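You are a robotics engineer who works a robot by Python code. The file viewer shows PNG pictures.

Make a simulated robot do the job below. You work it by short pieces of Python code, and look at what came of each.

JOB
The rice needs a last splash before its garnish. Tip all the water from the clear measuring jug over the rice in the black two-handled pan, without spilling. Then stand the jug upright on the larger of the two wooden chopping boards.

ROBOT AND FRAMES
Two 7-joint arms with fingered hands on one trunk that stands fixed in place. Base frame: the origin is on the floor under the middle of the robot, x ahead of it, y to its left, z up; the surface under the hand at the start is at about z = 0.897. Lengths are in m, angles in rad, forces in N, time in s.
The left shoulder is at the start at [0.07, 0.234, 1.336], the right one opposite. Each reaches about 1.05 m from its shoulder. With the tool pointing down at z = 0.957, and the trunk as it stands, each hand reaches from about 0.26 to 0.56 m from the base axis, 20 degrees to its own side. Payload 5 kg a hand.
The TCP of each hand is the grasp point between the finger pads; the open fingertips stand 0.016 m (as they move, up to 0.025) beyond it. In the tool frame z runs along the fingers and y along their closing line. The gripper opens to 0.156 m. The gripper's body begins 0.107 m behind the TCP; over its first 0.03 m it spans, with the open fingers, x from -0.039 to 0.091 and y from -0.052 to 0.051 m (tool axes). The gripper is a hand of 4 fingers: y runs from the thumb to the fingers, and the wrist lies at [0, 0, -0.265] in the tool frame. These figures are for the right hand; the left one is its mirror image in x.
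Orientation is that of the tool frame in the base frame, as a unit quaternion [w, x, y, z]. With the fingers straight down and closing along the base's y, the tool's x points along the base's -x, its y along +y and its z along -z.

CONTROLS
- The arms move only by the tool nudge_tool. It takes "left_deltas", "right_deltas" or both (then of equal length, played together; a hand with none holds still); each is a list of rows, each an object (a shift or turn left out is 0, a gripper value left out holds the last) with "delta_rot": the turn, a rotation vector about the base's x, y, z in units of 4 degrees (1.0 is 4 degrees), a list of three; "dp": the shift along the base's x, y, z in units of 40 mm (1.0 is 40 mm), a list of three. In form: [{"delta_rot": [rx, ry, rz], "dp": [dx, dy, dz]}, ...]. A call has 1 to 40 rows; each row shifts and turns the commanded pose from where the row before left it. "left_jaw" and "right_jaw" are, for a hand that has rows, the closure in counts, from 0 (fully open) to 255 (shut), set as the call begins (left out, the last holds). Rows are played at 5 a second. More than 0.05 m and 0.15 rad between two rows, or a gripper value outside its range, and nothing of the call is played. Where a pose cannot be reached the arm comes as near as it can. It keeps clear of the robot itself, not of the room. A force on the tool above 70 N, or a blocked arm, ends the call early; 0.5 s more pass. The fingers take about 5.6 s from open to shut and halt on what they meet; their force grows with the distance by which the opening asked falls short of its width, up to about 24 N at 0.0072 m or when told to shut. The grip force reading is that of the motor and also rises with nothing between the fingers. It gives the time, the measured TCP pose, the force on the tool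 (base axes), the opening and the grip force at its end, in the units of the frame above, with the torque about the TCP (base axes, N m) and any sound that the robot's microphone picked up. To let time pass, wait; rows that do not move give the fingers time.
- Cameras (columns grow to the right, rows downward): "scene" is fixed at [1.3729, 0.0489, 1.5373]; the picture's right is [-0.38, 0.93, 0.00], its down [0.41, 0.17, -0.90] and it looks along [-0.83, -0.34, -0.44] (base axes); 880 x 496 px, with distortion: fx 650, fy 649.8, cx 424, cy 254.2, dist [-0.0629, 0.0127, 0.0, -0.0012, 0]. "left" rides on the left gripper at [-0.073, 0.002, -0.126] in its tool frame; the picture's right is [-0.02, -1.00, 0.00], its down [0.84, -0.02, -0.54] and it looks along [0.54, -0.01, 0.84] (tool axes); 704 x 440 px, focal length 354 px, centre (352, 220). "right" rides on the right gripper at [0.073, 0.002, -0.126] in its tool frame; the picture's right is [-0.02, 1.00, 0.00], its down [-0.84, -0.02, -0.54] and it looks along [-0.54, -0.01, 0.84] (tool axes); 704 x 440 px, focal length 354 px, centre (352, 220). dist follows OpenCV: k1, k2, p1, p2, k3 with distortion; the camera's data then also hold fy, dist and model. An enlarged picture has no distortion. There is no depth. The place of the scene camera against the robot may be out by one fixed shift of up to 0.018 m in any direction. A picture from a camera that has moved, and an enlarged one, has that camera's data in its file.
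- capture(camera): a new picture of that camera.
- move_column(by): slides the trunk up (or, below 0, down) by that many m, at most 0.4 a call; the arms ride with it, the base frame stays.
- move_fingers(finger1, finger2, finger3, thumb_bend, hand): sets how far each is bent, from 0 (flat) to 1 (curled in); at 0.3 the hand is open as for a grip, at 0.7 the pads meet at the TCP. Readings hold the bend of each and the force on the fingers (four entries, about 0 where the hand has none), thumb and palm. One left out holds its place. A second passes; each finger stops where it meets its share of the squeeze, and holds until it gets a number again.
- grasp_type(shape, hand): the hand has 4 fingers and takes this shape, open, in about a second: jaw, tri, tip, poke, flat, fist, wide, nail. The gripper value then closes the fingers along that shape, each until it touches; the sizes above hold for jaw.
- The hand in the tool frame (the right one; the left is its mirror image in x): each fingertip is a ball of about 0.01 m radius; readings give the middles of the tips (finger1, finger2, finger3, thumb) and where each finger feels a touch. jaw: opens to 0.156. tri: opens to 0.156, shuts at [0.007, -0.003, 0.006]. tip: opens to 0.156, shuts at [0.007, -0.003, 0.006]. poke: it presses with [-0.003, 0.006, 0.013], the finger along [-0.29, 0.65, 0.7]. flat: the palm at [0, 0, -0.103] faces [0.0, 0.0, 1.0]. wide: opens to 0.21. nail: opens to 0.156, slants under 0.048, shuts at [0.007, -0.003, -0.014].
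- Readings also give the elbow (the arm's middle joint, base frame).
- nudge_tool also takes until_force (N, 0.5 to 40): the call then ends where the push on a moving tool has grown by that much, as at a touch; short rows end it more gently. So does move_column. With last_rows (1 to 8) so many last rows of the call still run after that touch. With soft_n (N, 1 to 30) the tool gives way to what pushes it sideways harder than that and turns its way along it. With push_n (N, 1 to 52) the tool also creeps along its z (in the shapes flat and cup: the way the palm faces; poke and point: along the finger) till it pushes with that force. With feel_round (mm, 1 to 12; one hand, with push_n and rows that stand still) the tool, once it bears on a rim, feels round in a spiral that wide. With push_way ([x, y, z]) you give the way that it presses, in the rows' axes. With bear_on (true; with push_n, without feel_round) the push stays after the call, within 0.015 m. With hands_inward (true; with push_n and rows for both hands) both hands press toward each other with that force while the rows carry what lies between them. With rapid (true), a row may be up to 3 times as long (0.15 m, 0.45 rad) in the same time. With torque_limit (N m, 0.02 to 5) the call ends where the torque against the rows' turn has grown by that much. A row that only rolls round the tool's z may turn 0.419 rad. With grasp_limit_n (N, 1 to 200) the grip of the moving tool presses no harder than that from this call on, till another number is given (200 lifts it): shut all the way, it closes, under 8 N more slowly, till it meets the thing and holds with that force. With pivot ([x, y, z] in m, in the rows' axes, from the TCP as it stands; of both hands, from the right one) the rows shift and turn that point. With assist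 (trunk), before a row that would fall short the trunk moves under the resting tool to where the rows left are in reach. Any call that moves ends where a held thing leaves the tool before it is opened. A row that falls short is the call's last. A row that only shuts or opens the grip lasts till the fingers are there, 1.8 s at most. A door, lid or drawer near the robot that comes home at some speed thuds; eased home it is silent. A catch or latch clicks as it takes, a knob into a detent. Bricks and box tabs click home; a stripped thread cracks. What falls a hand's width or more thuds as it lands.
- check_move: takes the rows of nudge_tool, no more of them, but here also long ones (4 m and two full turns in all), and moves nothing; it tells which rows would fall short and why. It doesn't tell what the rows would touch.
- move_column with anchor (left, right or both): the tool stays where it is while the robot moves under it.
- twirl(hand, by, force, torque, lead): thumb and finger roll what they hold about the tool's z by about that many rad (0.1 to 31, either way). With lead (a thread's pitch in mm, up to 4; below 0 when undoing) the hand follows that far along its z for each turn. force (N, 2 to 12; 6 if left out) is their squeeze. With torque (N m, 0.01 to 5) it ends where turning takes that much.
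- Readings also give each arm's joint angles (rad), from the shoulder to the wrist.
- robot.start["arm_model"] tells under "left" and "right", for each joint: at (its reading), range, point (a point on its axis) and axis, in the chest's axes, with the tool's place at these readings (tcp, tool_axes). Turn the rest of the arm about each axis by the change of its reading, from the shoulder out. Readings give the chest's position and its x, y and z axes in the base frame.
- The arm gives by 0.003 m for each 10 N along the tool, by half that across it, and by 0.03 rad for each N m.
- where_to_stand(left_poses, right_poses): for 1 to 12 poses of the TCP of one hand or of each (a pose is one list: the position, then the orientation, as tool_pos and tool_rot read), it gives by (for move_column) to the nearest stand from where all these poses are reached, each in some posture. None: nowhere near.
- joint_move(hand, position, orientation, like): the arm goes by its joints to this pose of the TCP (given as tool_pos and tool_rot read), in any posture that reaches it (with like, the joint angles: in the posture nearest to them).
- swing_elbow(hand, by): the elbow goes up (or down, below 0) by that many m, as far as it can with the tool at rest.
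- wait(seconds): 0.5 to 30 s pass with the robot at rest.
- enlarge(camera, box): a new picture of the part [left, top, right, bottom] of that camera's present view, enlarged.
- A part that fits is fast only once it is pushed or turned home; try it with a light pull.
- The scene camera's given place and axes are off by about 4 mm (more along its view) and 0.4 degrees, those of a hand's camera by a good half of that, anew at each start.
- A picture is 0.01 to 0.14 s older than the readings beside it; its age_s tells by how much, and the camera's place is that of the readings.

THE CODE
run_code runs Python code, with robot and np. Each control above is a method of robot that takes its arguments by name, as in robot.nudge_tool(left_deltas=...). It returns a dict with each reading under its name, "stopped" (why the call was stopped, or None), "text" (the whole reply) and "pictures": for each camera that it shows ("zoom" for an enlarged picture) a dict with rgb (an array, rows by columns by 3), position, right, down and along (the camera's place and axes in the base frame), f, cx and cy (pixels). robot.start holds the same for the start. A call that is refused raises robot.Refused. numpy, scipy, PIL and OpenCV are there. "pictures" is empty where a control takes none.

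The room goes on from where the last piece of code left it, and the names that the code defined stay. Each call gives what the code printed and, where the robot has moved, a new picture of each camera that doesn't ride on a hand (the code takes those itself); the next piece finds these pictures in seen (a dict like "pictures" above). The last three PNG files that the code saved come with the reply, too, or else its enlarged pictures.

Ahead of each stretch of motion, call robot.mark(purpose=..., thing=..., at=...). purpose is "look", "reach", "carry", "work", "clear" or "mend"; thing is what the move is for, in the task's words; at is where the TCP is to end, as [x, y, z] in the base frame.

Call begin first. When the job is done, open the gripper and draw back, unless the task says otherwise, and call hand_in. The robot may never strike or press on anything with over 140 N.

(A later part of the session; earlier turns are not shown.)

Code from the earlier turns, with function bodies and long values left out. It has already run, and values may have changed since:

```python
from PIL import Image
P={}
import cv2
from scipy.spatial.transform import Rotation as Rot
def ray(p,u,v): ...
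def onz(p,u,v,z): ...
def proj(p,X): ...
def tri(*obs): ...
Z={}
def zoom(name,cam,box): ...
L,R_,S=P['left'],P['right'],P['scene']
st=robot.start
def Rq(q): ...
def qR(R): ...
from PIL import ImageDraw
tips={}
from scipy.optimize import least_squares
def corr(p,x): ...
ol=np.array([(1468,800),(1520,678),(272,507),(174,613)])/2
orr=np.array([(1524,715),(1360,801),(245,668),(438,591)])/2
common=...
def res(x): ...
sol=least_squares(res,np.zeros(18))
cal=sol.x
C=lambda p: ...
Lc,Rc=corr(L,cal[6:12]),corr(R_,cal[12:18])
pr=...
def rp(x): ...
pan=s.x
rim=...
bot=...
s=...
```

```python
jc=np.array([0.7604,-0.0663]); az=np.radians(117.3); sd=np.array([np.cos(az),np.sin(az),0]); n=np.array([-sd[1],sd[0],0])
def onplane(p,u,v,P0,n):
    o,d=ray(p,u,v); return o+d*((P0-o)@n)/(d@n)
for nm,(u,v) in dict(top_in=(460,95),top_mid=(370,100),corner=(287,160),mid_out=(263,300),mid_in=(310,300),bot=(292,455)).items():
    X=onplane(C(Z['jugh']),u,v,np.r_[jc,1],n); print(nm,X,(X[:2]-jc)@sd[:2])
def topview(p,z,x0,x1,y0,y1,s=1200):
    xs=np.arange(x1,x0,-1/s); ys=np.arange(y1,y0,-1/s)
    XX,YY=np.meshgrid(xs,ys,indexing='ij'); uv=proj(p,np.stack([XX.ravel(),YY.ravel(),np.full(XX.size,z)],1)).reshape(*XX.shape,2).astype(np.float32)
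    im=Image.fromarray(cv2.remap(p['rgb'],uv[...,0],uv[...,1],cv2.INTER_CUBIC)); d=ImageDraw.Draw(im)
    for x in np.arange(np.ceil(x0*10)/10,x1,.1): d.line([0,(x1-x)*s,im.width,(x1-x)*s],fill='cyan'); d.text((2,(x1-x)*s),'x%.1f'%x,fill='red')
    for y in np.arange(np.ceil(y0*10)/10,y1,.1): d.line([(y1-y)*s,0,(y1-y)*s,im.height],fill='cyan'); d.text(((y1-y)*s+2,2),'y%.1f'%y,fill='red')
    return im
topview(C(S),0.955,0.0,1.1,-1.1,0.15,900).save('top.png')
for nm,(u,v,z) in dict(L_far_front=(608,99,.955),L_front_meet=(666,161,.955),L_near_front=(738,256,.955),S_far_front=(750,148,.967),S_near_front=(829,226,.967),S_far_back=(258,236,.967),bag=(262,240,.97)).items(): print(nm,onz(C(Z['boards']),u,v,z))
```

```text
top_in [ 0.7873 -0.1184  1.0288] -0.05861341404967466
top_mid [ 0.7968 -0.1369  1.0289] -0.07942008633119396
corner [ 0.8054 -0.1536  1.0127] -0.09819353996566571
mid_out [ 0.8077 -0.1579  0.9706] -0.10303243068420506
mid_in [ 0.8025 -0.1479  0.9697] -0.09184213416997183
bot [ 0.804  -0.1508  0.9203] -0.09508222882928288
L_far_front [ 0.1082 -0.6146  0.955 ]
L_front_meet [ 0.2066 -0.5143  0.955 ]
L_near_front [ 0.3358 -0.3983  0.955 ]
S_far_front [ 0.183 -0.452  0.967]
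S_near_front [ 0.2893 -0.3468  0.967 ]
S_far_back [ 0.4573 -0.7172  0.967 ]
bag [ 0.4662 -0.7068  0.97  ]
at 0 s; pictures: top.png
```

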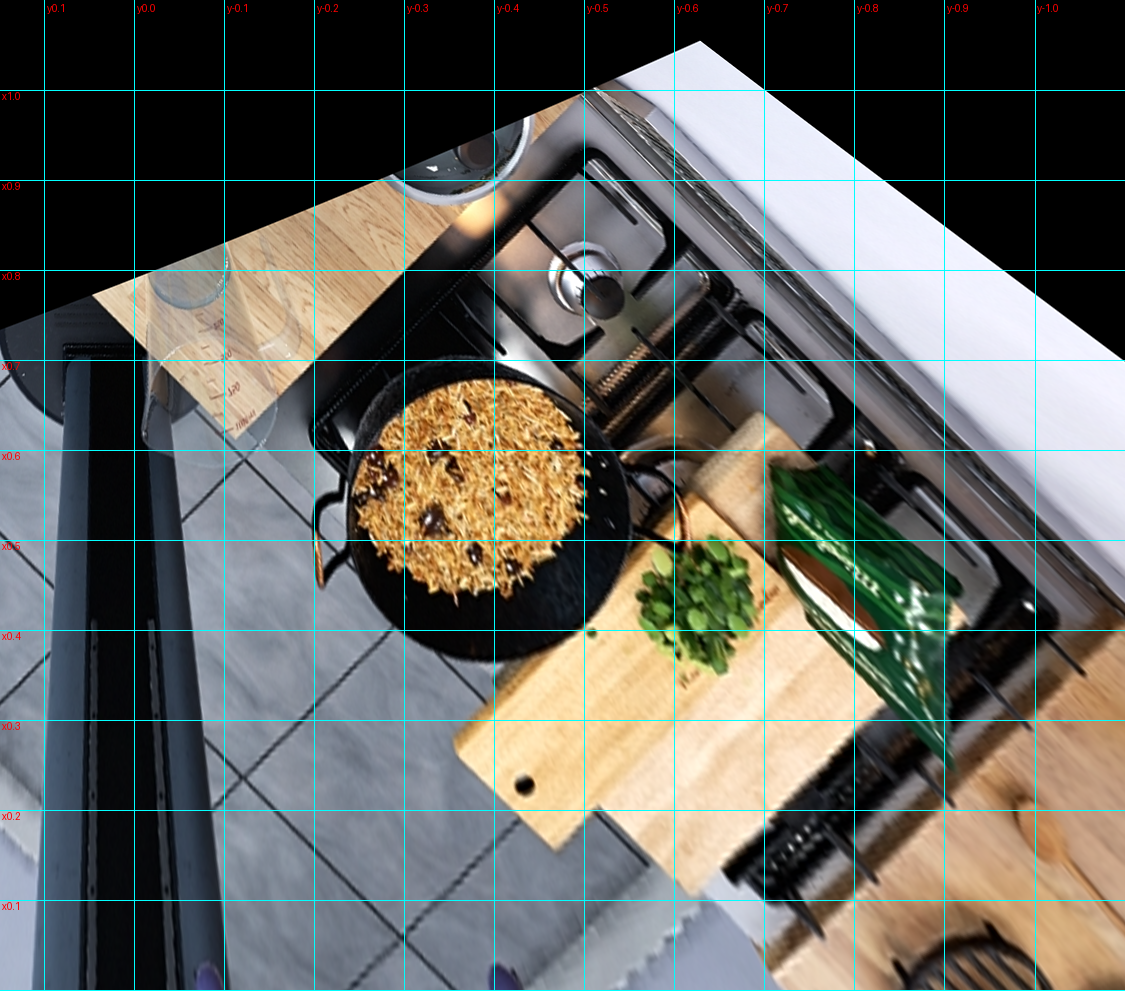

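```python
AM=st['arm_model']
def fk(h,q,chest=np.array([0.0002,-0.0014,1.3357])):
    m=AM[h]; R=np.eye(3); t=np.zeros(3); pts=[];axs=[]
    for i in range(7):
        p=np.array(m['point'][i]); a=np.array(m['axis'][i]); a=a/np.linalg.norm(a)
        pts.append(R@p+t+chest); axs.append(R@a)
        Ri=Rot.from_rotvec(a*(q[i]-m['at'][i])).as_matrix()
        t=t+R@(p-Ri@p); R=R@Ri
    return R@np.array(m['tcp'])+t+chest, Rot.from_matrix(R@np.array(m['tool_axes']).T), np.array(pts),np.array(axs)
def ik(h,q,p,R,it=30):
    q=np.array(q,float); rg=np.array(AM[h]['range'])
    for _ in range(it):
        pp,RR,pts,axs=fk(h,q); e=np.r_[p-pp,0.3*(R*RR.inv()).as_rotvec()]
        if np.linalg.norm(e)<1e-4: break
        J=np.vstack([np.cross(axs,pp-pts).T,0.3*axs.T])
        q=np.clip(q+J.T@np.linalg.solve(J@J.T+1e-4*np.eye(6),e),rg[:,0]+.03,rg[:,1]-.03)
    return q,np.linalg.norm(e)
def ori(psi,th,up=True):
    psi,th=np.radians([psi,th]); z=np.array([np.cos(psi)*np.cos(th),np.sin(psi)*np.cos(th),-np.sin(th)])
    x=np.array([np.cos(psi)*np.sin(th),np.sin(psi)*np.sin(th),np.cos(th)])*(1 if up else -1)
    return Rot.from_matrix(np.stack([x,np.cross(z,x),z],1))
def rows(poses):
    return [dict(dp=[float(v) for v in (b[0]-a[0])/0.04],delta_rot=[float(v) for v in np.degrees((b[1]*a[1].inv()).as_rotvec())/4]) for a,b in zip(poses[:-1],poses[1:])]
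def ss(t): t=np.clip(t,0,1); return t*t*(3-2*t)
def sim(h,q,poses,every=5):
    for i,(p,R) in enumerate(poses):
        q,e=ik(h,q,p,R)
        if i%every==0 or i==len(poses)-1:
            pts=fk(h,q)[2]; print(i,np.round(q,2),'e%.3f'%e,'elb',np.round(pts[3],2),'wr',np.round(pts[5],2))
    return q
p0=np.array(st['right_tool_pos']); G=np.r_[jc,0.973]
for up in [True,False]:
    print('UP',up)
    Rg=ori(24,30,up); pre=G-0.14*Rg.apply([0,0,1])
    A=[(p0+(pre-p0)*s,ori((-180 if up else 0)*(1-s)+24*s,90-60*ss((s-.4)/.6),up)) for s in np.linspace(0,1,31)]
    A+=[(pre+(G-pre)*s,Rg) for s in np.linspace(0,1,6)[1:]]
    q=sim('right',st['right_joint angles'],A,10)
    for psi in [10,-15,-35]:
        print('psi',psi)
        hd=np.array([np.cos(np.radians(psi)),np.sin(np.radians(psi)),0]); lf=np.array([-hd[1],hd[0],0])
        Pp=np.r_[pan[:2],1.11]-0.07*lf
        B=[(G+(Pp-G)*s,ori(24+(psi-24)*s,30,up)) for s in np.linspace(0,1,11)]
        B+=[(Pp,Rot.from_rotvec(-hd*np.radians(a))*ori(psi,30,up)) for a in np.linspace(0,112,21)[1:]]
        sim('right',q,B,10)
```

```text
UP True
0 [ 0.6   1.75 -0.33  1.57 -1.42  1.84  1.51] e0.000 elb [ 0.07 -0.58  1.4 ] wr [ 0.47 -0.57  1.51]
10 [ 0.82  1.29 -0.45  1.73 -1.71  1.98  0.69] e0.000 elb [ 0.17 -0.57  1.28] wr [ 0.53 -0.42  1.45]
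20 [ 1.05  1.01 -0.88  1.98 -2.19  1.88 -0.09] e0.000 elb [ 0.26 -0.52  1.25] wr [ 0.51 -0.19  1.35]
30 [ 0.92  1.21 -1.17  2.16 -2.6   0.66 -0.69] e0.000 elb [ 0.2  -0.55  1.25] wr [ 0.44 -0.21  1.18]
35 [ 0.95  0.85 -1.23  1.72 -2.65  0.58 -0.78] e0.000 elb [ 0.28 -0.48  1.2 ] wr [ 0.55 -0.16  1.11]
psi 10
0 [ 0.95  0.85 -1.23  1.72 -2.65  0.58 -0.78] e0.000 elb [ 0.28 -0.48  1.2 ] wr [ 0.55 -0.16  1.11]
10 [ 0.35  2.12 -0.83  2.12 -1.71 -0.09 -1.17] e0.000 elb [ 0.04 -0.55  1.5 ] wr [ 0.37 -0.47  1.24]
20 [ 1.68  1.86 -1.92  2.45 -2.83  0.87 -1.11] e0.097 elb [-0.   -0.58  1.32] wr [ 0.34 -0.34  1.2 ]
30 [-1.01  2.54  0.02  2.32 -2.83  1.95 -0.54] e0.231 elb [ 0.33 -0.43  1.46] wr [ 0.28 -0.32  1.05]
psi -15
0 [ 0.95  0.85 -1.23  1.72 -2.65  0.58 -0.78] e0.000 elb [ 0.28 -0.48  1.2 ] wr [ 0.55 -0.16  1.11]
10 [ 0.85  1.94 -1.03  2.43 -2.62  0.78 -0.13] e0.000 elb [ 0.01 -0.57  1.42] wr [ 0.34 -0.37  1.24]
20 [ 0.76  1.53 -1.01  2.46 -2.83  1.61 -0.89] e0.096 elb [ 0.11 -0.58  1.32] wr [ 0.35 -0.25  1.2 ]
30 [ 2.1   0.68 -2.54  2.25 -2.83  1.98 -0.94] e0.121 elb [ 0.33 -0.44  1.46] wr [ 0.39 -0.17  1.13]
psi -35
0 [ 0.95  0.85 -1.23  1.72 -2.65  0.58 -0.78] e0.000 elb [ 0.28 -0.48  1.2 ] wr [ 0.55 -0.16  1.11]
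10 [ 0.87  1.69 -0.99  2.48 -2.68  1.38  0.05] e0.000 elb [ 0.07 -0.59  1.36] wr [ 0.35 -0.29  1.24]
20 [ 1.69  1.19 -1.94  2.28 -2.83  1.98 -0.62] e0.024 elb [ 0.23 -0.55  1.34] wr [ 0.41 -0.2   1.18]
30 [ 2.01  0.42 -2.54  2.01 -2.42  1.98 -0.8 ] e0.134 elb [ 0.38 -0.36  1.45] wr [ 0.43 -0.12  1.1 ]
UP False
0 [ 0.6   1.75 -0.33  1.57 -1.42  1.84  1.51] e0.000 elb [ 0.07 -0.58  1.4 ] wr [ 0.47 -0.57  1.51]
10 [ 0.82  1.29 -0.45  1.73 -1.71  1.98  1.73] e0.000 elb [ 0.17 -0.57  1.28] wr [ 0.53 -0.42  1.45]
20 [ 0.63  1.25 -0.48  2.04 -1.87  1.43  1.9 ] e0.000 elb [ 0.17 -0.56  1.25] wr [ 0.48 -0.3   1.35]
30 [ 0.37  1.06 -0.59  2.15 -2.54  0.74  2.13] e0.000 elb [ 0.16 -0.53  1.17] wr [ 0.44 -0.21  1.18]
35 [ 0.55  0.71 -0.75  1.71 -2.6   0.66  1.95] e0.000 elb [ 0.24 -0.45  1.11] wr [ 0.55 -0.16  1.11]
psi 10
0 [ 0.55  0.71 -0.75  1.71 -2.6   0.66  1.95] e0.000 elb [ 0.24 -0.45  1.11] wr [ 0.55 -0.16  1.11]
10 [ 0.4   2.11 -0.75  2.19 -2.5   0.07  2.81] e0.000 elb [ 0.03 -0.55  1.49] wr [ 0.37 -0.47  1.24]
20 [ 1.3   1.82 -1.57  2.46 -2.83  0.9   2.15] e0.104 elb [ 0.02 -0.58  1.35] wr [ 0.33 -0.34  1.2 ]
30 [-1.01  2.54  0.02  2.32 -2.83  1.95  2.61] e0.231 elb [ 0.33 -0.43  1.46] wr [ 0.28 -0.32  1.05]
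psi -15
0 [ 0.55  0.71 -0.75  1.71 -2.6   0.66  1.95] e0.000 elb [ 0.24 -0.45  1.11] wr [ 0.55 -0.16  1.11]
10 [ 0.92  1.93 -1.1   2.43 -2.62  0.78  2.97] e0.001 elb [ 0.   -0.57  1.41] wr [ 0.34 -0.37  1.24]
20 [ 0.84  1.53 -1.09  2.46 -2.83  1.61  2.25] e0.095 elb [ 0.11 -0.58  1.32] wr [ 0.35 -0.25  1.2 ]
30 [ 2.1   0.68 -2.54  2.25 -2.83  1.98  2.2 ] e0.121 elb [ 0.33 -0.44  1.46] wr [ 0.39 -0.17  1.13]
psi -35
0 [ 0.55  0.71 -0.75  1.71 -2.6   0.66  1.95] e0.000 elb [ 0.24 -0.45  1.11] wr [ 0.55 -0.16  1.11]
10 [ 0.91  1.69 -1.03  2.48 -2.68  1.38  2.97] e0.064 elb [ 0.07 -0.59  1.36] wr [ 0.35 -0.29  1.24]
20 [ 1.69  1.19 -1.94  2.28 -2.83  1.98  2.52] e0.024 elb [ 0.23 -0.55  1.34] wr [ 0.41 -0.2   1.18]
30 [ 2.01  0.42 -2.54  2.01 -2.42  1.98  2.35] e0.134 elb [ 0.38 -0.36  1.45] wr [ 0.43 -0.12  1.1 ]
at 0 s; pictures: none, as the robot has not moved
```

```python
rng=np.random.default_rng(0)
def allsol(h,p,R,dz,n=60):
    rg=np.array(AM[h]['range']); out=[]
    for _ in range(n):
        q,e=ik(h,rng.uniform(rg[:,0],rg[:,1]),p-[0,0,dz],R,40)
        if e<1e-3: out.append(np.r_[q,fk(h,q)[2][3]+[0,0,dz],np.min(np.minimum(q-rg[:,0],rg[:,1]-q))])
    return np.array(out)
def show(o,k=6):
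    if len(o)==0: print('  none'); return
    o=o.copy(); m=o[:,5]<0
    o[m,4]=(o[m,4]+2*np.pi)%(2*np.pi)-np.pi; o[m,6]=(o[m,6]+2*np.pi)%(2*np.pi)-np.pi; o[m,5]*=-1
    o=o[np.argsort(o[:,9])]
    for r in o[np.linspace(0,len(o)-1,min(k,len(o))).astype(int)]: print('  ',np.round(r,2))
dz=0.2
print('grasp'); show(allsol('right',G,ori(24,30),dz))
for psi in [10,35,60,85]:
    hd=np.array([np.cos(np.radians(psi)),np.sin(np.radians(psi)),0]); lf=np.array([-hd[1],hd[0],0])
    Pp=np.r_[pan[:2],1.11]-0.06*lf
    print('pour',psi); show(allsol('right',Pp,Rot.from_rotvec(-hd*np.radians(110))*ori(psi,30),dz))
for psi in [-70,-45,-20,0,20]:
    print('place',psi); show(allsol('right',np.array([.279,-.662,1.025]),ori(psi,30),dz))
Rg=ori(24,30); pre=G-0.14*Rg.apply([0,0,1])
A=[(p0+(pre-p0)*s,ori((-180)*(1-s)+24*s,90-60*ss((s-.4)/.6))) for s in np.linspace(0,1,31)]
r=robot.check_move(right_deltas=rows(A)); print(r)
```

```text
grasp
   [ 0.1  -0.27  0.24  1.23 -2.4   0.56 -2.84  0.14 -0.15  1.2   0.13]
   [ 0.11 -0.33  0.31  1.24 -2.43  0.58 -2.9   0.14 -0.13  1.21  0.07]
   [ 0.1  -0.37  0.09  1.41 -2.82  0.61 -2.41  0.14 -0.11  1.21  0.03]
   [ 0.29  0.4  -0.85  1.31  2.91  0.28 -0.74  0.19 -0.35  1.22  0.6 ]
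   [ 0.46  0.53 -1.12  1.26  2.61  0.27 -0.17  0.22 -0.39  1.26  0.03]
   [ 1.51  0.25 -2.54  1.41  2.83  0.67  0.95  0.41 -0.3   1.49  0.03]
pour 10
   [-0.4  -0.15  0.19  1.78  0.19  0.4  -0.55 -0.04 -0.19  1.2   0.25]
   [-0.28 -0.37  0.4   1.67 -0.46  0.49 -0.08  0.01 -0.12  1.21  0.03]
   [-0.36  0.87 -0.42  1.92  1.69  1.04 -1.31  0.01 -0.49  1.3   0.6 ]
   [-0.11  1.03 -0.8   1.57  1.71  1.22 -0.93  0.07 -0.52  1.33  0.79]
   [ 1.35 -0.37  2.52  1.87 -2.34  1.72  0.44  0.39 -0.12  1.44  0.03]
   [ 1.37  0.9  -2.54  1.86  2.46  1.8  -0.92  0.29 -0.5   1.46  0.03]
pour 35
   [-0.26 -0.06  0.42  1.49 -0.81  0.75  0.51  0.01 -0.23  1.19  0.34]
   [-0.01 -0.35  0.86  1.45 -1.35  1.05  0.7   0.09 -0.14  1.2   0.05]
   [-0.41  0.82 -0.08  1.51  0.66  0.69 -0.17  0.   -0.49  1.3   0.03]
   [-0.29  1.02 -0.39  1.47  1.01  0.85 -0.34  0.04 -0.53  1.34  0.2 ]
   [ 2.89  2.03  2.54  1.79  1.38  0.91 -0.78  0.05 -0.54  1.36  0.03]
   [ 1.35  1.1  -2.54  1.78  1.93  1.46 -0.73  0.24 -0.54  1.47  0.03]
pour 60
   [ 0.03  0.01  0.68  1.18 -1.29  1.32  0.83  0.1  -0.26  1.19  0.41]
   [-0.18  0.3   0.45  1.5  -0.95  1.04  1.04  0.04 -0.35  1.21  0.67]
   [-0.23  0.44  0.34  1.47 -0.75  0.96  0.94  0.03 -0.39  1.22  0.47]
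   [ 0.53 -0.29  1.39  1.51 -2.03  1.81  1.1   0.25 -0.17  1.24  0.11]
   [-0.1   1.02 -0.37  1.29  0.31  0.93  0.35  0.08 -0.53  1.34  0.03]
   [ 0.66  1.23 -1.69  1.51  1.13  1.14 -0.28  0.16 -0.56  1.42  0.87]
pour 85
   [ 0.5   0.01  1.11  1.12 -1.91  1.98  1.14  0.25 -0.27  1.24  0.03]
   [ 0.21  0.84 -0.33  0.99 -0.31  1.34  0.8   0.15 -0.49  1.31  0.03]
   [ 0.64  1.01 -1.22  0.87  0.31  1.38  0.55  0.21 -0.52  1.37  0.03]
   [ 1.03  1.   -2.2   1.09  0.92  1.47  0.09  0.24 -0.52  1.41  0.36]
   [ 1.21  0.84 -2.5   0.76  1.16  1.63  0.34  0.29 -0.48  1.42  0.07]
   [ 1.2   0.92 -2.54  1.11  1.13  1.56  0.03  0.27 -0.5   1.43  0.03]
place -70
   [-0.5  -0.37  0.67  1.97  2.32  0.52 -0.52 -0.07 -0.13  1.23  0.03]
   [-0.75 -0.11  0.73  2.16  2.75  0.71 -0.61 -0.15 -0.22  1.26  0.11]
   [ 1.2  -0.37  2.23  2.16 -2.72  0.77  3.12  0.38 -0.13  1.39  0.03]
   [ 1.39 -0.14  2.4   2.17 -2.71  0.93  2.83  0.41 -0.21  1.45  0.17]
   [ 1.18  1.72 -2.53  2.05  2.86  1.35  1.18  0.03 -0.58  1.52  0.04]
   [-0.23  1.69 -1.2   2.06  2.95  1.37  1.33  0.08 -0.59  1.54  0.45]
place -45
   [-0.55 -0.37  0.83  2.12 -2.74  0.45 -1.82 -0.09 -0.13  1.24  0.03]
   [-0.98  0.05  0.53  1.94  2.38  0.23 -0.17 -0.2  -0.27  1.32  0.03]
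   [-1.06  0.17  0.5   1.91  2.18  0.27  0.17 -0.22 -0.31  1.34  0.03]
   [ 1.13  1.89 -2.54  1.92  2.28  1.02  1.24 -0.03 -0.57  1.55  0.03]
   [-1.11  2.01 -0.7   1.97  2.62  1.35  1.73  0.2  -0.56  1.57  0.04]
   [-0.27  1.8  -1.08  2.13  2.67  1.22  1.18  0.1  -0.58  1.58  0.19]
place -20
   [-0.13 -0.33  1.39  2.03 -2.13  1.19 -2.75  0.03 -0.15  1.19  0.08]
   [ 0.54 -0.2   1.91  1.98 -2.54  1.62 -3.13  0.24 -0.2   1.23  0.2 ]
   [-0.86 -0.02  0.86  2.05 -1.79  0.54 -2.45 -0.18 -0.25  1.29  0.29]
   [ 1.41  2.17 -2.53  1.72  1.32  0.57  1.66 -0.11 -0.54  1.54  0.04]
   [ 0.76  1.86 -2.23  1.71  1.71  0.92  1.63  0.   -0.58  1.58  0.34]
   [ 2.74  1.31  1.97  2.03  2.11  1.17  1.37  0.11 -0.58  1.59  0.23]
place 0
   [-0.02 -0.11  1.53  1.83 -2.08  1.61 -2.99  0.06 -0.23  1.18  0.29]
   [ 0.5   0.04  2.16  1.61 -2.69  1.92  2.66  0.22 -0.28  1.22  0.08]
   [ 1.56  2.26 -2.4   1.63  0.31  0.56  2.38 -0.14 -0.52  1.51  0.03]
   [-1.12  1.91 -0.78  1.51  1.75  1.35  1.87  0.17 -0.57  1.56  0.03]
   [ 0.12  1.77 -1.69  1.51  1.4   1.07  1.87  0.06 -0.59  1.57  0.79]
   [-0.24  1.8  -1.41  1.86  1.63  1.13  1.51  0.09 -0.58  1.58  0.66]
place 20
   [-0.04  0.12  1.49  1.6  -2.03  1.86  3.13  0.06 -0.31  1.19  0.15]
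   [-0.7   0.31  1.06  1.61 -1.35  1.3  -3.08 -0.13 -0.37  1.28  0.45]
   [ 1.89  2.39 -2.34  1.52 -0.51  0.9   2.83 -0.15 -0.49  1.44  0.18]
   [ 1.44  2.   -2.42  1.38  0.31  0.92  2.35 -0.06 -0.56  1.53  0.03]
   [-0.67  1.74 -0.97  1.27  1.16  1.26  1.99  0.11 -0.59  1.55  0.48]
   [ 0.03  1.74 -1.67  1.6   1.16  1.16  1.69  0.07 -0.59  1.56  0.82]
{'stopped': None, 'text': 'every row is in reach\nright fingertips at the last pose, as now bent (base frame): [[0.701, -0.189, 1.059], [0.681, -0.198, 1.021], [0.61, -0.039, 1.021], [0.63, -0.03, 1.059]]', 'every row is in reach': '', 'right fingertips at the last pose, as now bent (base frame)': [[0.701, -0.189, 1.059], [0.681, -0.198, 1.021], [0.61, -0.039, 1.021], [0.63, -0.03, 1.059]], 'pictures': {}}
at 0 s; pictures: scene
```

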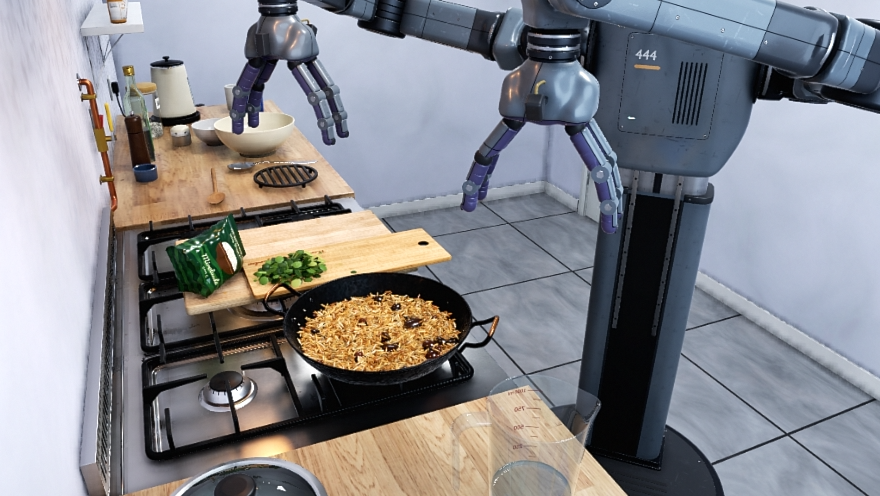

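```python
tv=np.array([0.72,-0.694]); nv=np.array([0.694,0.72])
for a,b in [((226,105),(283,100)),((268,218),(400,67))]:
    X,e=tri((C(Z['boards']),*a),(Rc,b[0]/2,b[1]/2)); print('bag',X,e,X[:2]@tv,X[:2]@nv)
print('pan handle',tri((C(Z['pan']),778,280),(Lc,833/2,200/2)),tri((C(Z['pan']),100,108),(Rc,752/2,315/2)),tri((C(Z['pan']),50,160),(Rc,757/2,412/2)))
ez=np.array([0,0,1.])
def Rz(d): return Rot.from_rotvec(ez*np.radians(d))
def hdv(d): return np.array([np.cos(np.radians(d)),np.sin(np.radians(d)),0])
def route(psg,psp,psl,dz):
    Rg=ori(psg,30); lip=np.r_[jc,1.042]+0.074*hdv(117.3); lipT=Rg.inv().apply(lip-G)
    pre=G-0.1*hdv(psg)+0.09*ez
    K=[(p0,ori(0,90,False))]
    K+=[(p0+(pre-p0)*s,ori(psg*s,90-60*s,False)) for s in [0,.25,.5,.75,1]]
    Rg=ori(psg,30,False); lipT=Rg.inv().apply(lip-G)
    K+=[(G,Rg),(G+0.14*ez,Rg)]
    sa=117.3+psp-psg
    for a,zl in [(0,1.18),(25,1.16),(50,1.11),(75,1.055),(90,1.04),(112,1.04)]:
        R=Rot.from_rotvec(hdv(sa+90)*np.radians(a))*Rz(psp-psg)*Rg
        K.append((np.r_[pan[:2],zl]-0.02*hdv(sa)-R.apply(lipT),R))
    K+=K[-2:-7:-1]
    Pl=np.array([.30,-.682,1.025]); Rl=ori(psl,30,False)
    K+=[(Pl+0.08*ez,Rl),(Pl,Rl),(Pl-0.05*hdv(psl),Rl),(Pl-0.12*hdv(psl)+0.06*ez,Rl)]
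    return [K[0]]+[(p-dz*ez,R) for p,R in K[1:]]
for dz in [0,0.1,0.15,0.2]:
    for psp,psl in [(0,-45),(18,-45),(18,-25),(0,-25),(35,-10)]:
        r=robot.check_move(right_deltas=rows(route(18,psp,psl,dz))); print(dz,psp,psl,r['text'].split('\nright fingertips')[0][:500])
```

```text
bag [ 0.4402 -0.7425  1.0568] [np.float64(0.0006669999525751964), np.float64(0.0006669999525755635)] 0.8322657707497212 -0.22906301313139033
bag [ 0.4363 -0.7237  0.9706] [np.float64(0.0002512665977841257), np.float64(0.0002512665977842338)] 0.8164116929193412 -0.218247247409388
pan handle (array([ 0.5918, -0.1784,  1.0064]), [np.float64(3.5254770183245235e-05), np.float64(3.5254770183221485e-05)]) (array([ 0.565 , -0.5494,  1.0033]), [np.float64(0.004667596216518014), np.float64(0.00466759621651804)]) (array([ 0.6249, -0.5429,  1.0061]), [np.float64(0.001041002886721257), np.float64(0.001041002886721329)])
0 0 -45 right hand would fall short: row 7, 8, 20, 22 (row 7: the arm would meet the other arm; short by 0.109 m and 0.0 rad; the last pose is in reach with the trunk moved by 0.05 m; with assist the robot looks for a place from which the rows are in reach)
0 18 -45 right hand would fall short: row 7, 8, 21, 22 (row 7: the arm would meet the other arm; short by 0.109 m and 0.0 rad; the last pose is in reach with the trunk moved by 0.05 m; with assist the robot looks for a place from which the rows are in reach)
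0 18 -25 right hand would fall short: row 7, 8, 21 (row 7: the arm would meet the other arm; short by 0.109 m and 0.0 rad; another posture of the arm reaches the last pose; with assist the robot looks for a place from which the rows are in reach)
0 0 -25 right hand would fall short: row 7, 8, 21 (row 7: the arm would meet the other arm; short by 0.109 m and 0.0 rad; another posture of the arm reaches the last pose; with assist the robot looks for a place from which the rows are in reach)
0 35 -10 right hand would fall short: row 7, 8, 9, 10 (row 7: the arm would meet the other arm; short by 0.109 m and 0.0 rad; another posture of the arm reaches the last pose; with assist the robot looks for a place from which the rows are in reach)
0.1 0 -45 right hand would fall short: row 22 (row 22: the arm would meet the robot's body; short by 0.034 m and 0.0 rad; another posture of the arm reaches the last pose; with assist the robot looks for a place from which the rows are in reach)
0.1 18 -45 right hand would fall short: row 22 (row 22: the arm would meet the robot's body; short by 0.035 m and 0.0 rad; another posture of the arm reaches the last pose; with assist the robot looks for a place from which the rows are in reach)
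0.1 18 -25 every row is in reach
0.1 0 -25 right hand would fall short: row 21 (row 21: the arm would meet the robot's body; short by 0.051 m and 0.0 rad; another posture of the arm reaches the last pose; with assist the robot looks for a place from which the rows are in reach)
0.1 35 -10 every row is in reach
0.15 0 -45 right hand would fall short: row 22 (row 22: the arm would meet the robot's body; short by 0.019 m and 0.0 rad; another posture of the arm reaches the last pose; with assist the robot looks for a place from which the rows are in reach)
0.15 18 -45 right hand would fall short: row 22 (row 22: the arm would meet the robot's body; short by 0.014 m and 0.0 rad; another posture of the arm reaches the last pose; with assist the robot looks for a place from which the rows are in reach)
0.15 18 -25 every row is in reach
0.15 0 -25 right hand would fall short: row 21 (row 21: the arm would meet the robot's body; short by 0.044 m and 0.0 rad; another posture of the arm reaches the last pose; with assist the robot looks for a place from which the rows are in reach)
0.15 35 -10 every row is in reach
0.2 0 -45 every row is in reach
0.2 18 -45 right hand would fall short: row 12, 22 (row 12: the arm would meet the robot's body; short by 0.008 m and 0.122 rad; another posture of the arm reaches the last pose; with assist the robot looks for a place from which the rows are in reach)
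0.2 18 -25 right hand would fall short: row 12 (row 12: the arm would meet the robot's body; short by 0.008 m and 0.122 rad; another posture of the arm reaches the last pose; with assist the robot looks for a place from which the rows are in reach)
0.2 0 -25 right hand would fall short: row 21 (row 21: the arm would meet the robot's body; short by 0.036 m and 0.0 rad; another posture of the arm reaches the last pose; with assist the robot looks for a place from which the rows are in reach)
0.2 35 -10 every row is in reach
at 0 s; pictures: scene
```

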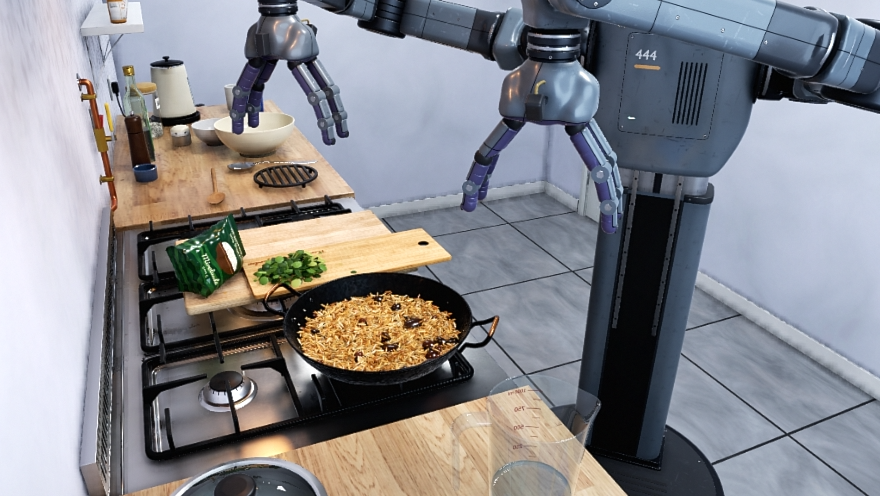

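```python
def pose(r,h='right'): return np.array(r[h+'_tool_pos']),Rq(r[h+'_tool_rot'])
def brief(r):
    for k in ['stopped','time','right_tool_pos','right_tool_rot','right_wrist_force','right_torque','right_finger_gap','right_grip_force','right_finger forces','right_fingertips','right_joint angles','right_elbow','left_tool_pos','chest position']: print(k,r.get(k))
    print([ (k,r[k]) for k in r if k not in st and k!='pictures'])
Rg=ori(18,30,False); pre=G-0.12*hdv(18)+0.085*ez
robot.mark(purpose='reach',thing='clear measuring jug',at=[float(v) for v in G])
r=robot.move_column(by=0.15,anchor='right'); brief(r)
p1,R1=pose(r)
dR=(Rg*R1.inv()).as_rotvec()
A=[]
for t in np.linspace(0,1,23):
    s=ss(t); p=p1+(pre-p1)*s; p[2]=p1[2]+(pre[2]-p1[2])*(0.6*s+0.4*s*s)
    A.append((p,Rot.from_rotvec(dR*s)*R1))
c=robot.check_move(right_deltas=rows(A)); print(c['text'])
if r['stopped'] is None and c['text'].startswith('every'):
    r=robot.nudge_tool(right_deltas=rows(A),right_jaw=25); brief(r)
def cap(cam,name):
    p=robot.capture(camera=cam)['pictures'][cam]; Z[name]=p
    im=Image.fromarray(p['rgb']); im.resize((im.width*2,im.height*2),Image.LANCZOS).save(name+'.png'); return p
cap('right','r1')
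```

```text
stopped None
time 2.7
right_tool_pos [0.4751, -0.5691, 1.2473]
right_tool_rot [-0.001, -0.001, 1.0, 0.001]
right_wrist_force [-0.5, 1.0, 0.1]
right_torque [0.02, -0.01, -0.01]
right_finger_gap 0.1559
right_grip_force 0.0
right_finger forces [0.0, 0.0, 0.1, 0.1, 0.0, 0.0]
right_fingertips [[0.0219, 0.0871, 0.006], [-0.0217, 0.0871, 0.0062], [-0.022, -0.0871, 0.0058], [0.0223, -0.0873, 0.0061]]
right_joint angles [0.6, 1.827, -0.712, 1.679, -1.37, 1.456, 1.51]
right_elbow [0.0531, -0.5772, 1.5539]
left_tool_pos [0.6065, -0.114, 1.3802]
chest position [-0.0005, -0.0012, 1.4864]
[]
every row is in reach
right fingertips at the last pose, as now bent (base frame): [[0.612, -0.022, 1.039], [0.633, -0.016, 1.077], [0.687, -0.181, 1.077], [0.666, -0.188, 1.039]]
stopped None
time 8.7
right_tool_pos [0.6454, -0.1032, 1.062]
right_tool_rot [0.495, -0.134, 0.855, 0.079]
right_wrist_force [0.6, -0.7, -0.1]
right_torque [-0.01, -0.02, -0.02]
right_finger_gap 0.1391
right_grip_force 0.0
right_finger forces [0.1, 0.0, 0.0, 0.1, 0.0, 0.1]
right_fingertips [[0.0222, 0.0789, 0.0068], [-0.0226, 0.0789, 0.006], [-0.0222, -0.0791, 0.0053], [0.0216, -0.0804, 0.0065]]
right_joint angles [-0.105, 0.555, -0.293, 2.005, -2.861, 0.667, 1.819]
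right_elbow [0.0717, -0.4107, 1.1818]
left_tool_pos [0.6062, -0.1143, 1.3803]
chest position [-0.0, -0.0003, 1.4865]
[("right joints allow a turn about the tool's z of", [1.571, -4.712])]
at 9 s; pictures: scene, r1.png
```

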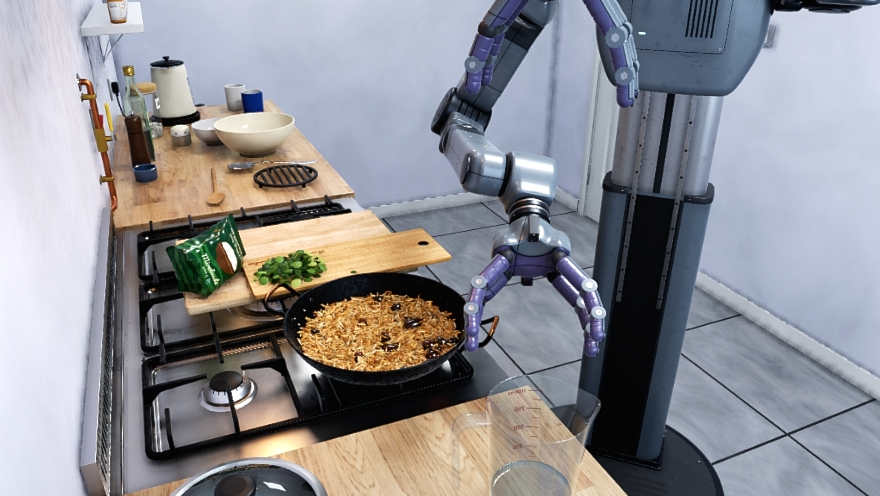

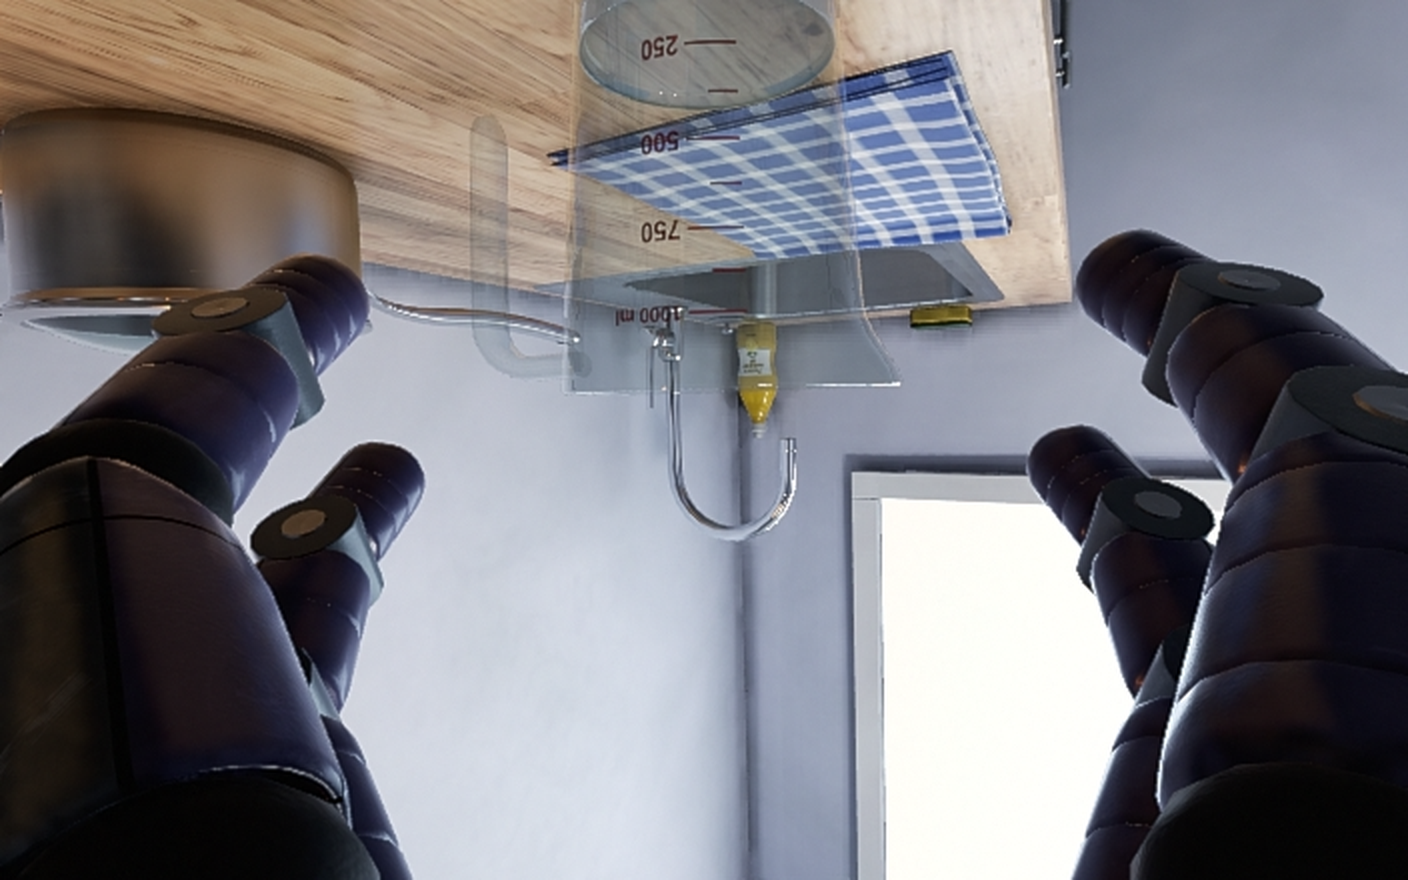

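```python
last=r
def up2(name):
    im=Image.fromarray(Z[name]['rgb']); im.resize((im.width*2,im.height*2),Image.LANCZOS).save(name+'.png')
zoom('r1z','right',[190,0,510,200]); up2('r1z')
p=zoom('s1z','scene',[440,250,640,370]); 
pp,RR=pose(last); tp=RR.apply(last['right_fingertips'])+pp
im=Image.fromarray(p['rgb']).resize((1760,994),Image.LANCZOS); d=ImageDraw.Draw(im)
for (u,v),X in zip(proj(C(p),tp),tp):
    rr=0.01*p['f']/((X-p['position'])@p['along']); d.ellipse([2*(u-rr),2*(v-rr),2*(u+rr),2*(v+rr)],outline='red')
im.save('s1z.png'); print(last['text'])
```

```text
r1z (440, 704, 3) {'position': array([ 0.5055, -0.1478,  1.0604]), 'right': array([-0.2949,  0.9552,  0.0238]), 'down': array([-0.0467, -0.0393,  0.9981]), 'along': array([0.9544, 0.2933, 0.0563]), 'f': 779.4, 'cx': 356.4, 'cy': 484.0, 'age_s': 0.032}
s1z (497, 880, 3) {'position': array([1.3729, 0.0489, 1.5373]), 'right': array([-0.3789,  0.9255,  0.    ]), 'down': array([ 0.4109,  0.1682, -0.896 ]), 'along': array([-0.8292, -0.3395, -0.444 ]), 'f': 2667.7, 'cx': -40.7, 'cy': 17.3, 'age_s': 0.042}
time: 8.7
left_tool_pos: [0.6062, -0.1143, 1.3803]
left_tool_rot: [0.0, 0.0, 1.0, 0.0]
left_wrist_force: [-0.1, -1.3, 0.2]
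left_torque: [-0.01, -0.02, 0.03]
left_finger_gap: 0.156
left_grip_force: 0.1
left_shape: jaw
left_bend: [0.3, 0.3, 0.3, 0.3]
left_finger forces: [0.0, 0.0, 0.0, 0.1, 0.0, 0.1]
left_fingertips: [[-0.0214, 0.0879, 0.0058], [0.0231, 0.0878, 0.0056], [0.0219, -0.0885, 0.0059], [-0.0218, -0.0879, 0.0051]]
left_joint angles: [1.721, 0.143, -1.403, 1.134, -1.513, 1.805, -0.56]
left_elbow: [0.4198, 0.2534, 1.5453]
right_tool_pos: [0.6454, -0.1032, 1.062]
right_tool_rot: [0.495, -0.134, 0.855, 0.079]
right_wrist_force: [0.6, -0.7, -0.1]
right_torque: [-0.01, -0.02, -0.02]
right_finger_gap: 0.1391
right_grip_force: 0.0
right_shape: jaw
right_bend: [0.34, 0.34, 0.34, 0.34]
right_finger forces: [0.1, 0.0, 0.0, 0.1, 0.0, 0.1]
right_fingertips: [[0.0222, 0.0789, 0.0068], [-0.0226, 0.0789, 0.006], [-0.0222, -0.0791, 0.0053], [0.0216, -0.0804, 0.0065]]
right_joint angles: [-0.105, 0.555, -0.293, 2.005, -2.861, 0.667, 1.819]
right_elbow: [0.0717, -0.4107, 1.1818]
right joints allow a turn about the tool's z of: [1.571, -4.712]
trunk travel left (down, up): [-0.872, 0.068]
chest position: [-0.0, -0.0003, 1.4865]
chest axes: [[1.0, 0.0, -0.0001], [0.0, 1.0, 0.0002], [0.0001, -0.0002, 1.0]]
at 9 s; pictures: r1z.png, s1z.png
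```

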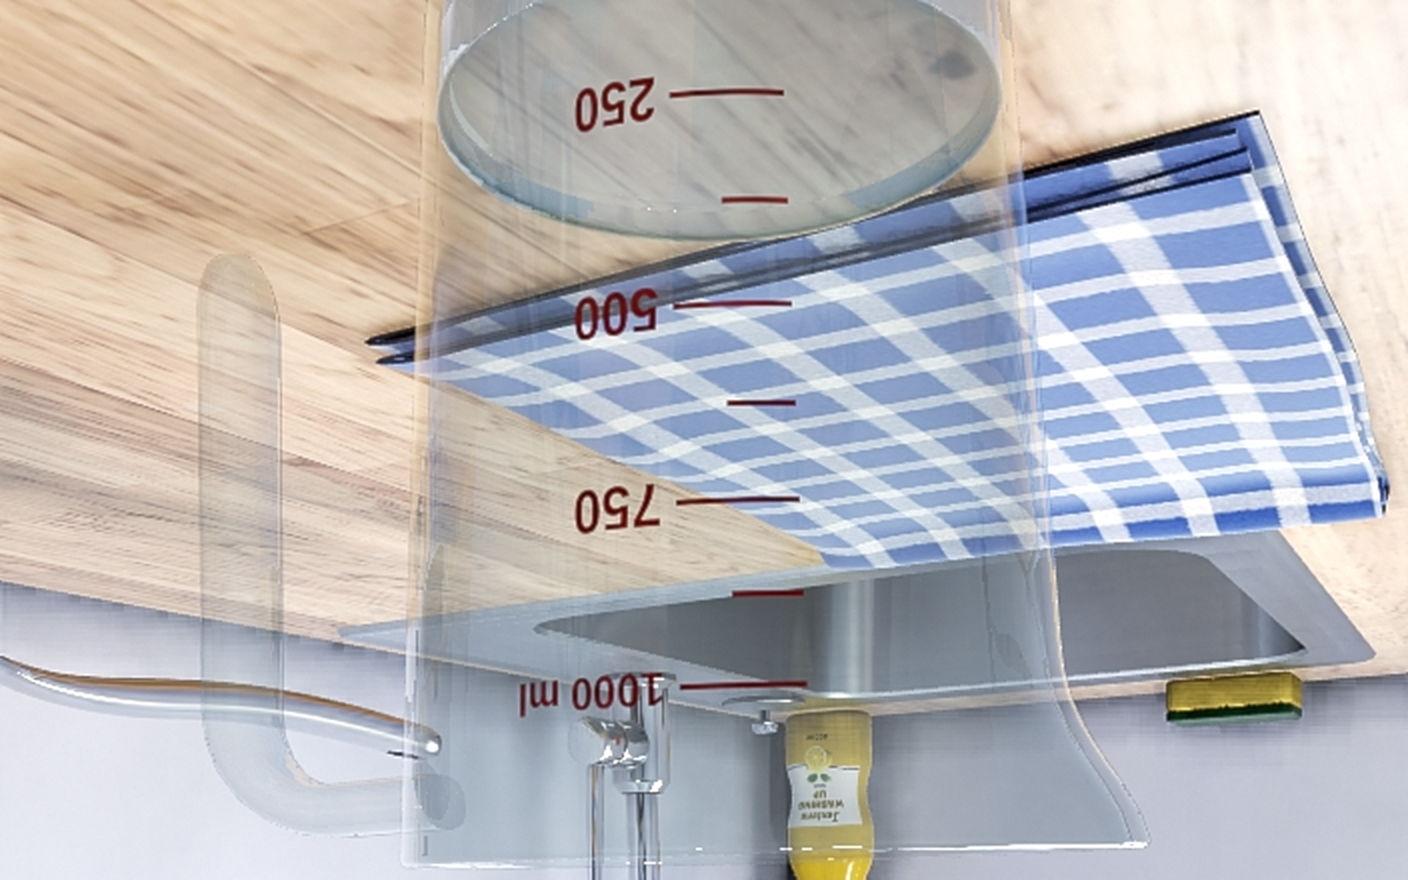

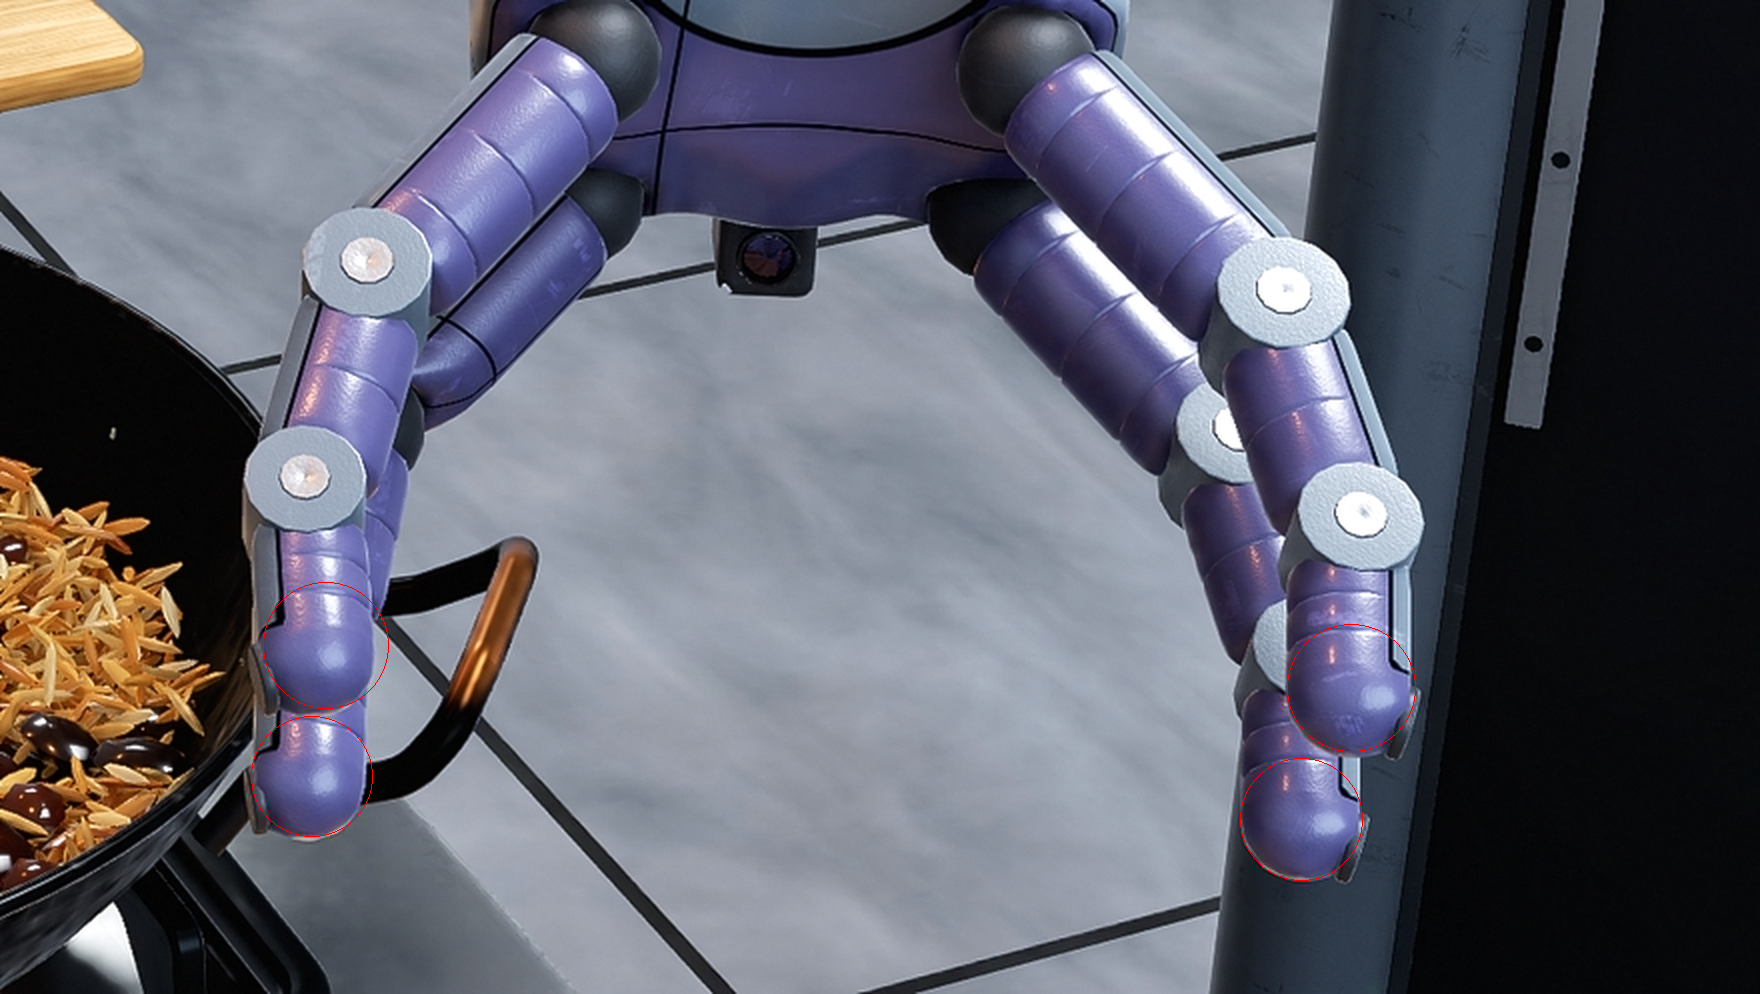

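```python
H=Z['r1z']; JT=C(Z['jugtop'])
for nm,a,b in [('1000r',(424,143),(807,684)),('1000l',(343,138),(680,687)),('750r',(414,240),(799,498)),('750l',(337,236),(677,502)),('250r',(394,448),(783,92)),('250l',(324,443),(670,95)),('spout',(742,208),(1150,843))]:
    print(nm,tri((JT,*a),(H,b[0]/2,b[1]/2)))
print('handle end',tri((C(Z['jugh']),292,458),(H,237/2,275/2)))
# joint fit: rim, water circle, silhouette
wat=[(H,u/2,v/2) for u,v in [(438,110),(460,160),(530,210),(620,234),(720,240),(830,226),(920,193),(985,135),(1002,90),(980,35),(470,45)]]
def sil(p,u,v,c):
    o,d=ray(p,u,v); t=((c-o[:2])@d[:2])/(d[:2]@d[:2]); X=o+t*d; return np.linalg.norm(X[:2]-c),X[2]
def rj(x):
    c=x[:2]
    r=[np.linalg.norm(onz(p,u,v,x[2])[:2]-c)-x[3] for p,u,v in rim]+[np.linalg.norm(onz(p,u,v,x[5])[:2]-c)-x[4] for p,u,v in bot+wat]
    a,z=sil(H,402/2,865/2,c); r+=[2*(a-x[3]),3*(z-x[2])]
    a,z=sil(H,416/2,350/2,c); b,z2=sil(H,1036/2,335/2,c); r+=[3*(a-b)]
    return r
s=least_squares(rj,[.76,-.066,1.04,.062,.05,.91]); print(s.x,np.round(np.array(s.fun)*1000,1))
c=s.x[:2]
for nm,(u,v) in dict(bodyL=(416,350),bodyR=(1036,335),bodyL2=(410,570),bodyR2=(1052,555),hin=(281,400),hin2=(283,600),hout=(200,400),bar_low=(350,783),bar_top=(350,835),corner=(288,745),hend=(237,254),botL=(424,30),botR=(1012,20)).items(): print(nm,np.round(sil(H,u/2,v/2,c),4))
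```

```text
1000r (array([ 0.7171, -0.0697,  1.0323]), [np.float64(0.002043867935964804), np.float64(0.002043867935964827)])
1000l (array([ 0.7229, -0.087 ,  1.0324]), [np.float64(0.002012241803314704), np.float64(0.0020122418033146883)])
750r (array([ 0.7188, -0.0696,  1.0057]), [np.float64(0.0019208195792960485), np.float64(0.001920819579296062)])
750l (array([ 0.7246, -0.0862,  1.0059]), [np.float64(0.0019212436428793162), np.float64(0.001921243642879304)])
250r (array([ 0.7231, -0.069 ,  0.9472]), [np.float64(0.0016892511387292582), np.float64(0.0016892511387291975)])
250l (array([ 0.7279, -0.0845,  0.9473]), [np.float64(0.001722838946148089), np.float64(0.0017228389461480178)])
spout (array([0.7408, 0.0016, 1.0547]), [np.float64(0.002215698652389743), np.float64(0.0022156986523898334)])
handle end (array([ 0.825 , -0.1429,  0.9422]), [np.float64(0.0008770619178938621), np.float64(0.0008770619178937494)])
[ 0.7768 -0.06    1.0562  0.061   0.0501  0.9264] [ 2.6  2.4  1.7  0.7 -0.1 -1.4 -2.3  3.8  3.4  1.2 -1.2 -1.5 -2.8  2.3
  2.1  2.   1.4  1.   0.2 -0.6 -2.  -4.3  2.9 -1.3 -1.3 -0.2 -0.1  0.1
  0.2 -0.  -0.8 -0.2  0.2 -1.5 -3.3  0.8 -3.5]
bodyL [0.0539 0.9675]
bodyR [0.0551 0.9682]
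bodyL2 [0.0562 1.0053]
bodyR2 [0.0574 1.0058]
hin [0.0767 0.9786]
hin2 [0.0776 1.0117]
hout [0.0895 0.9805]
bar_low [0.0677 1.0422]
bar_top [0.068  1.0511]
corner [0.0777 1.0359]
hend [0.0828 0.9559]
botL [0.0507 0.9133]
botR [0.0517 0.9149]
at 9 s; pictures: none, as the robot has not moved
```

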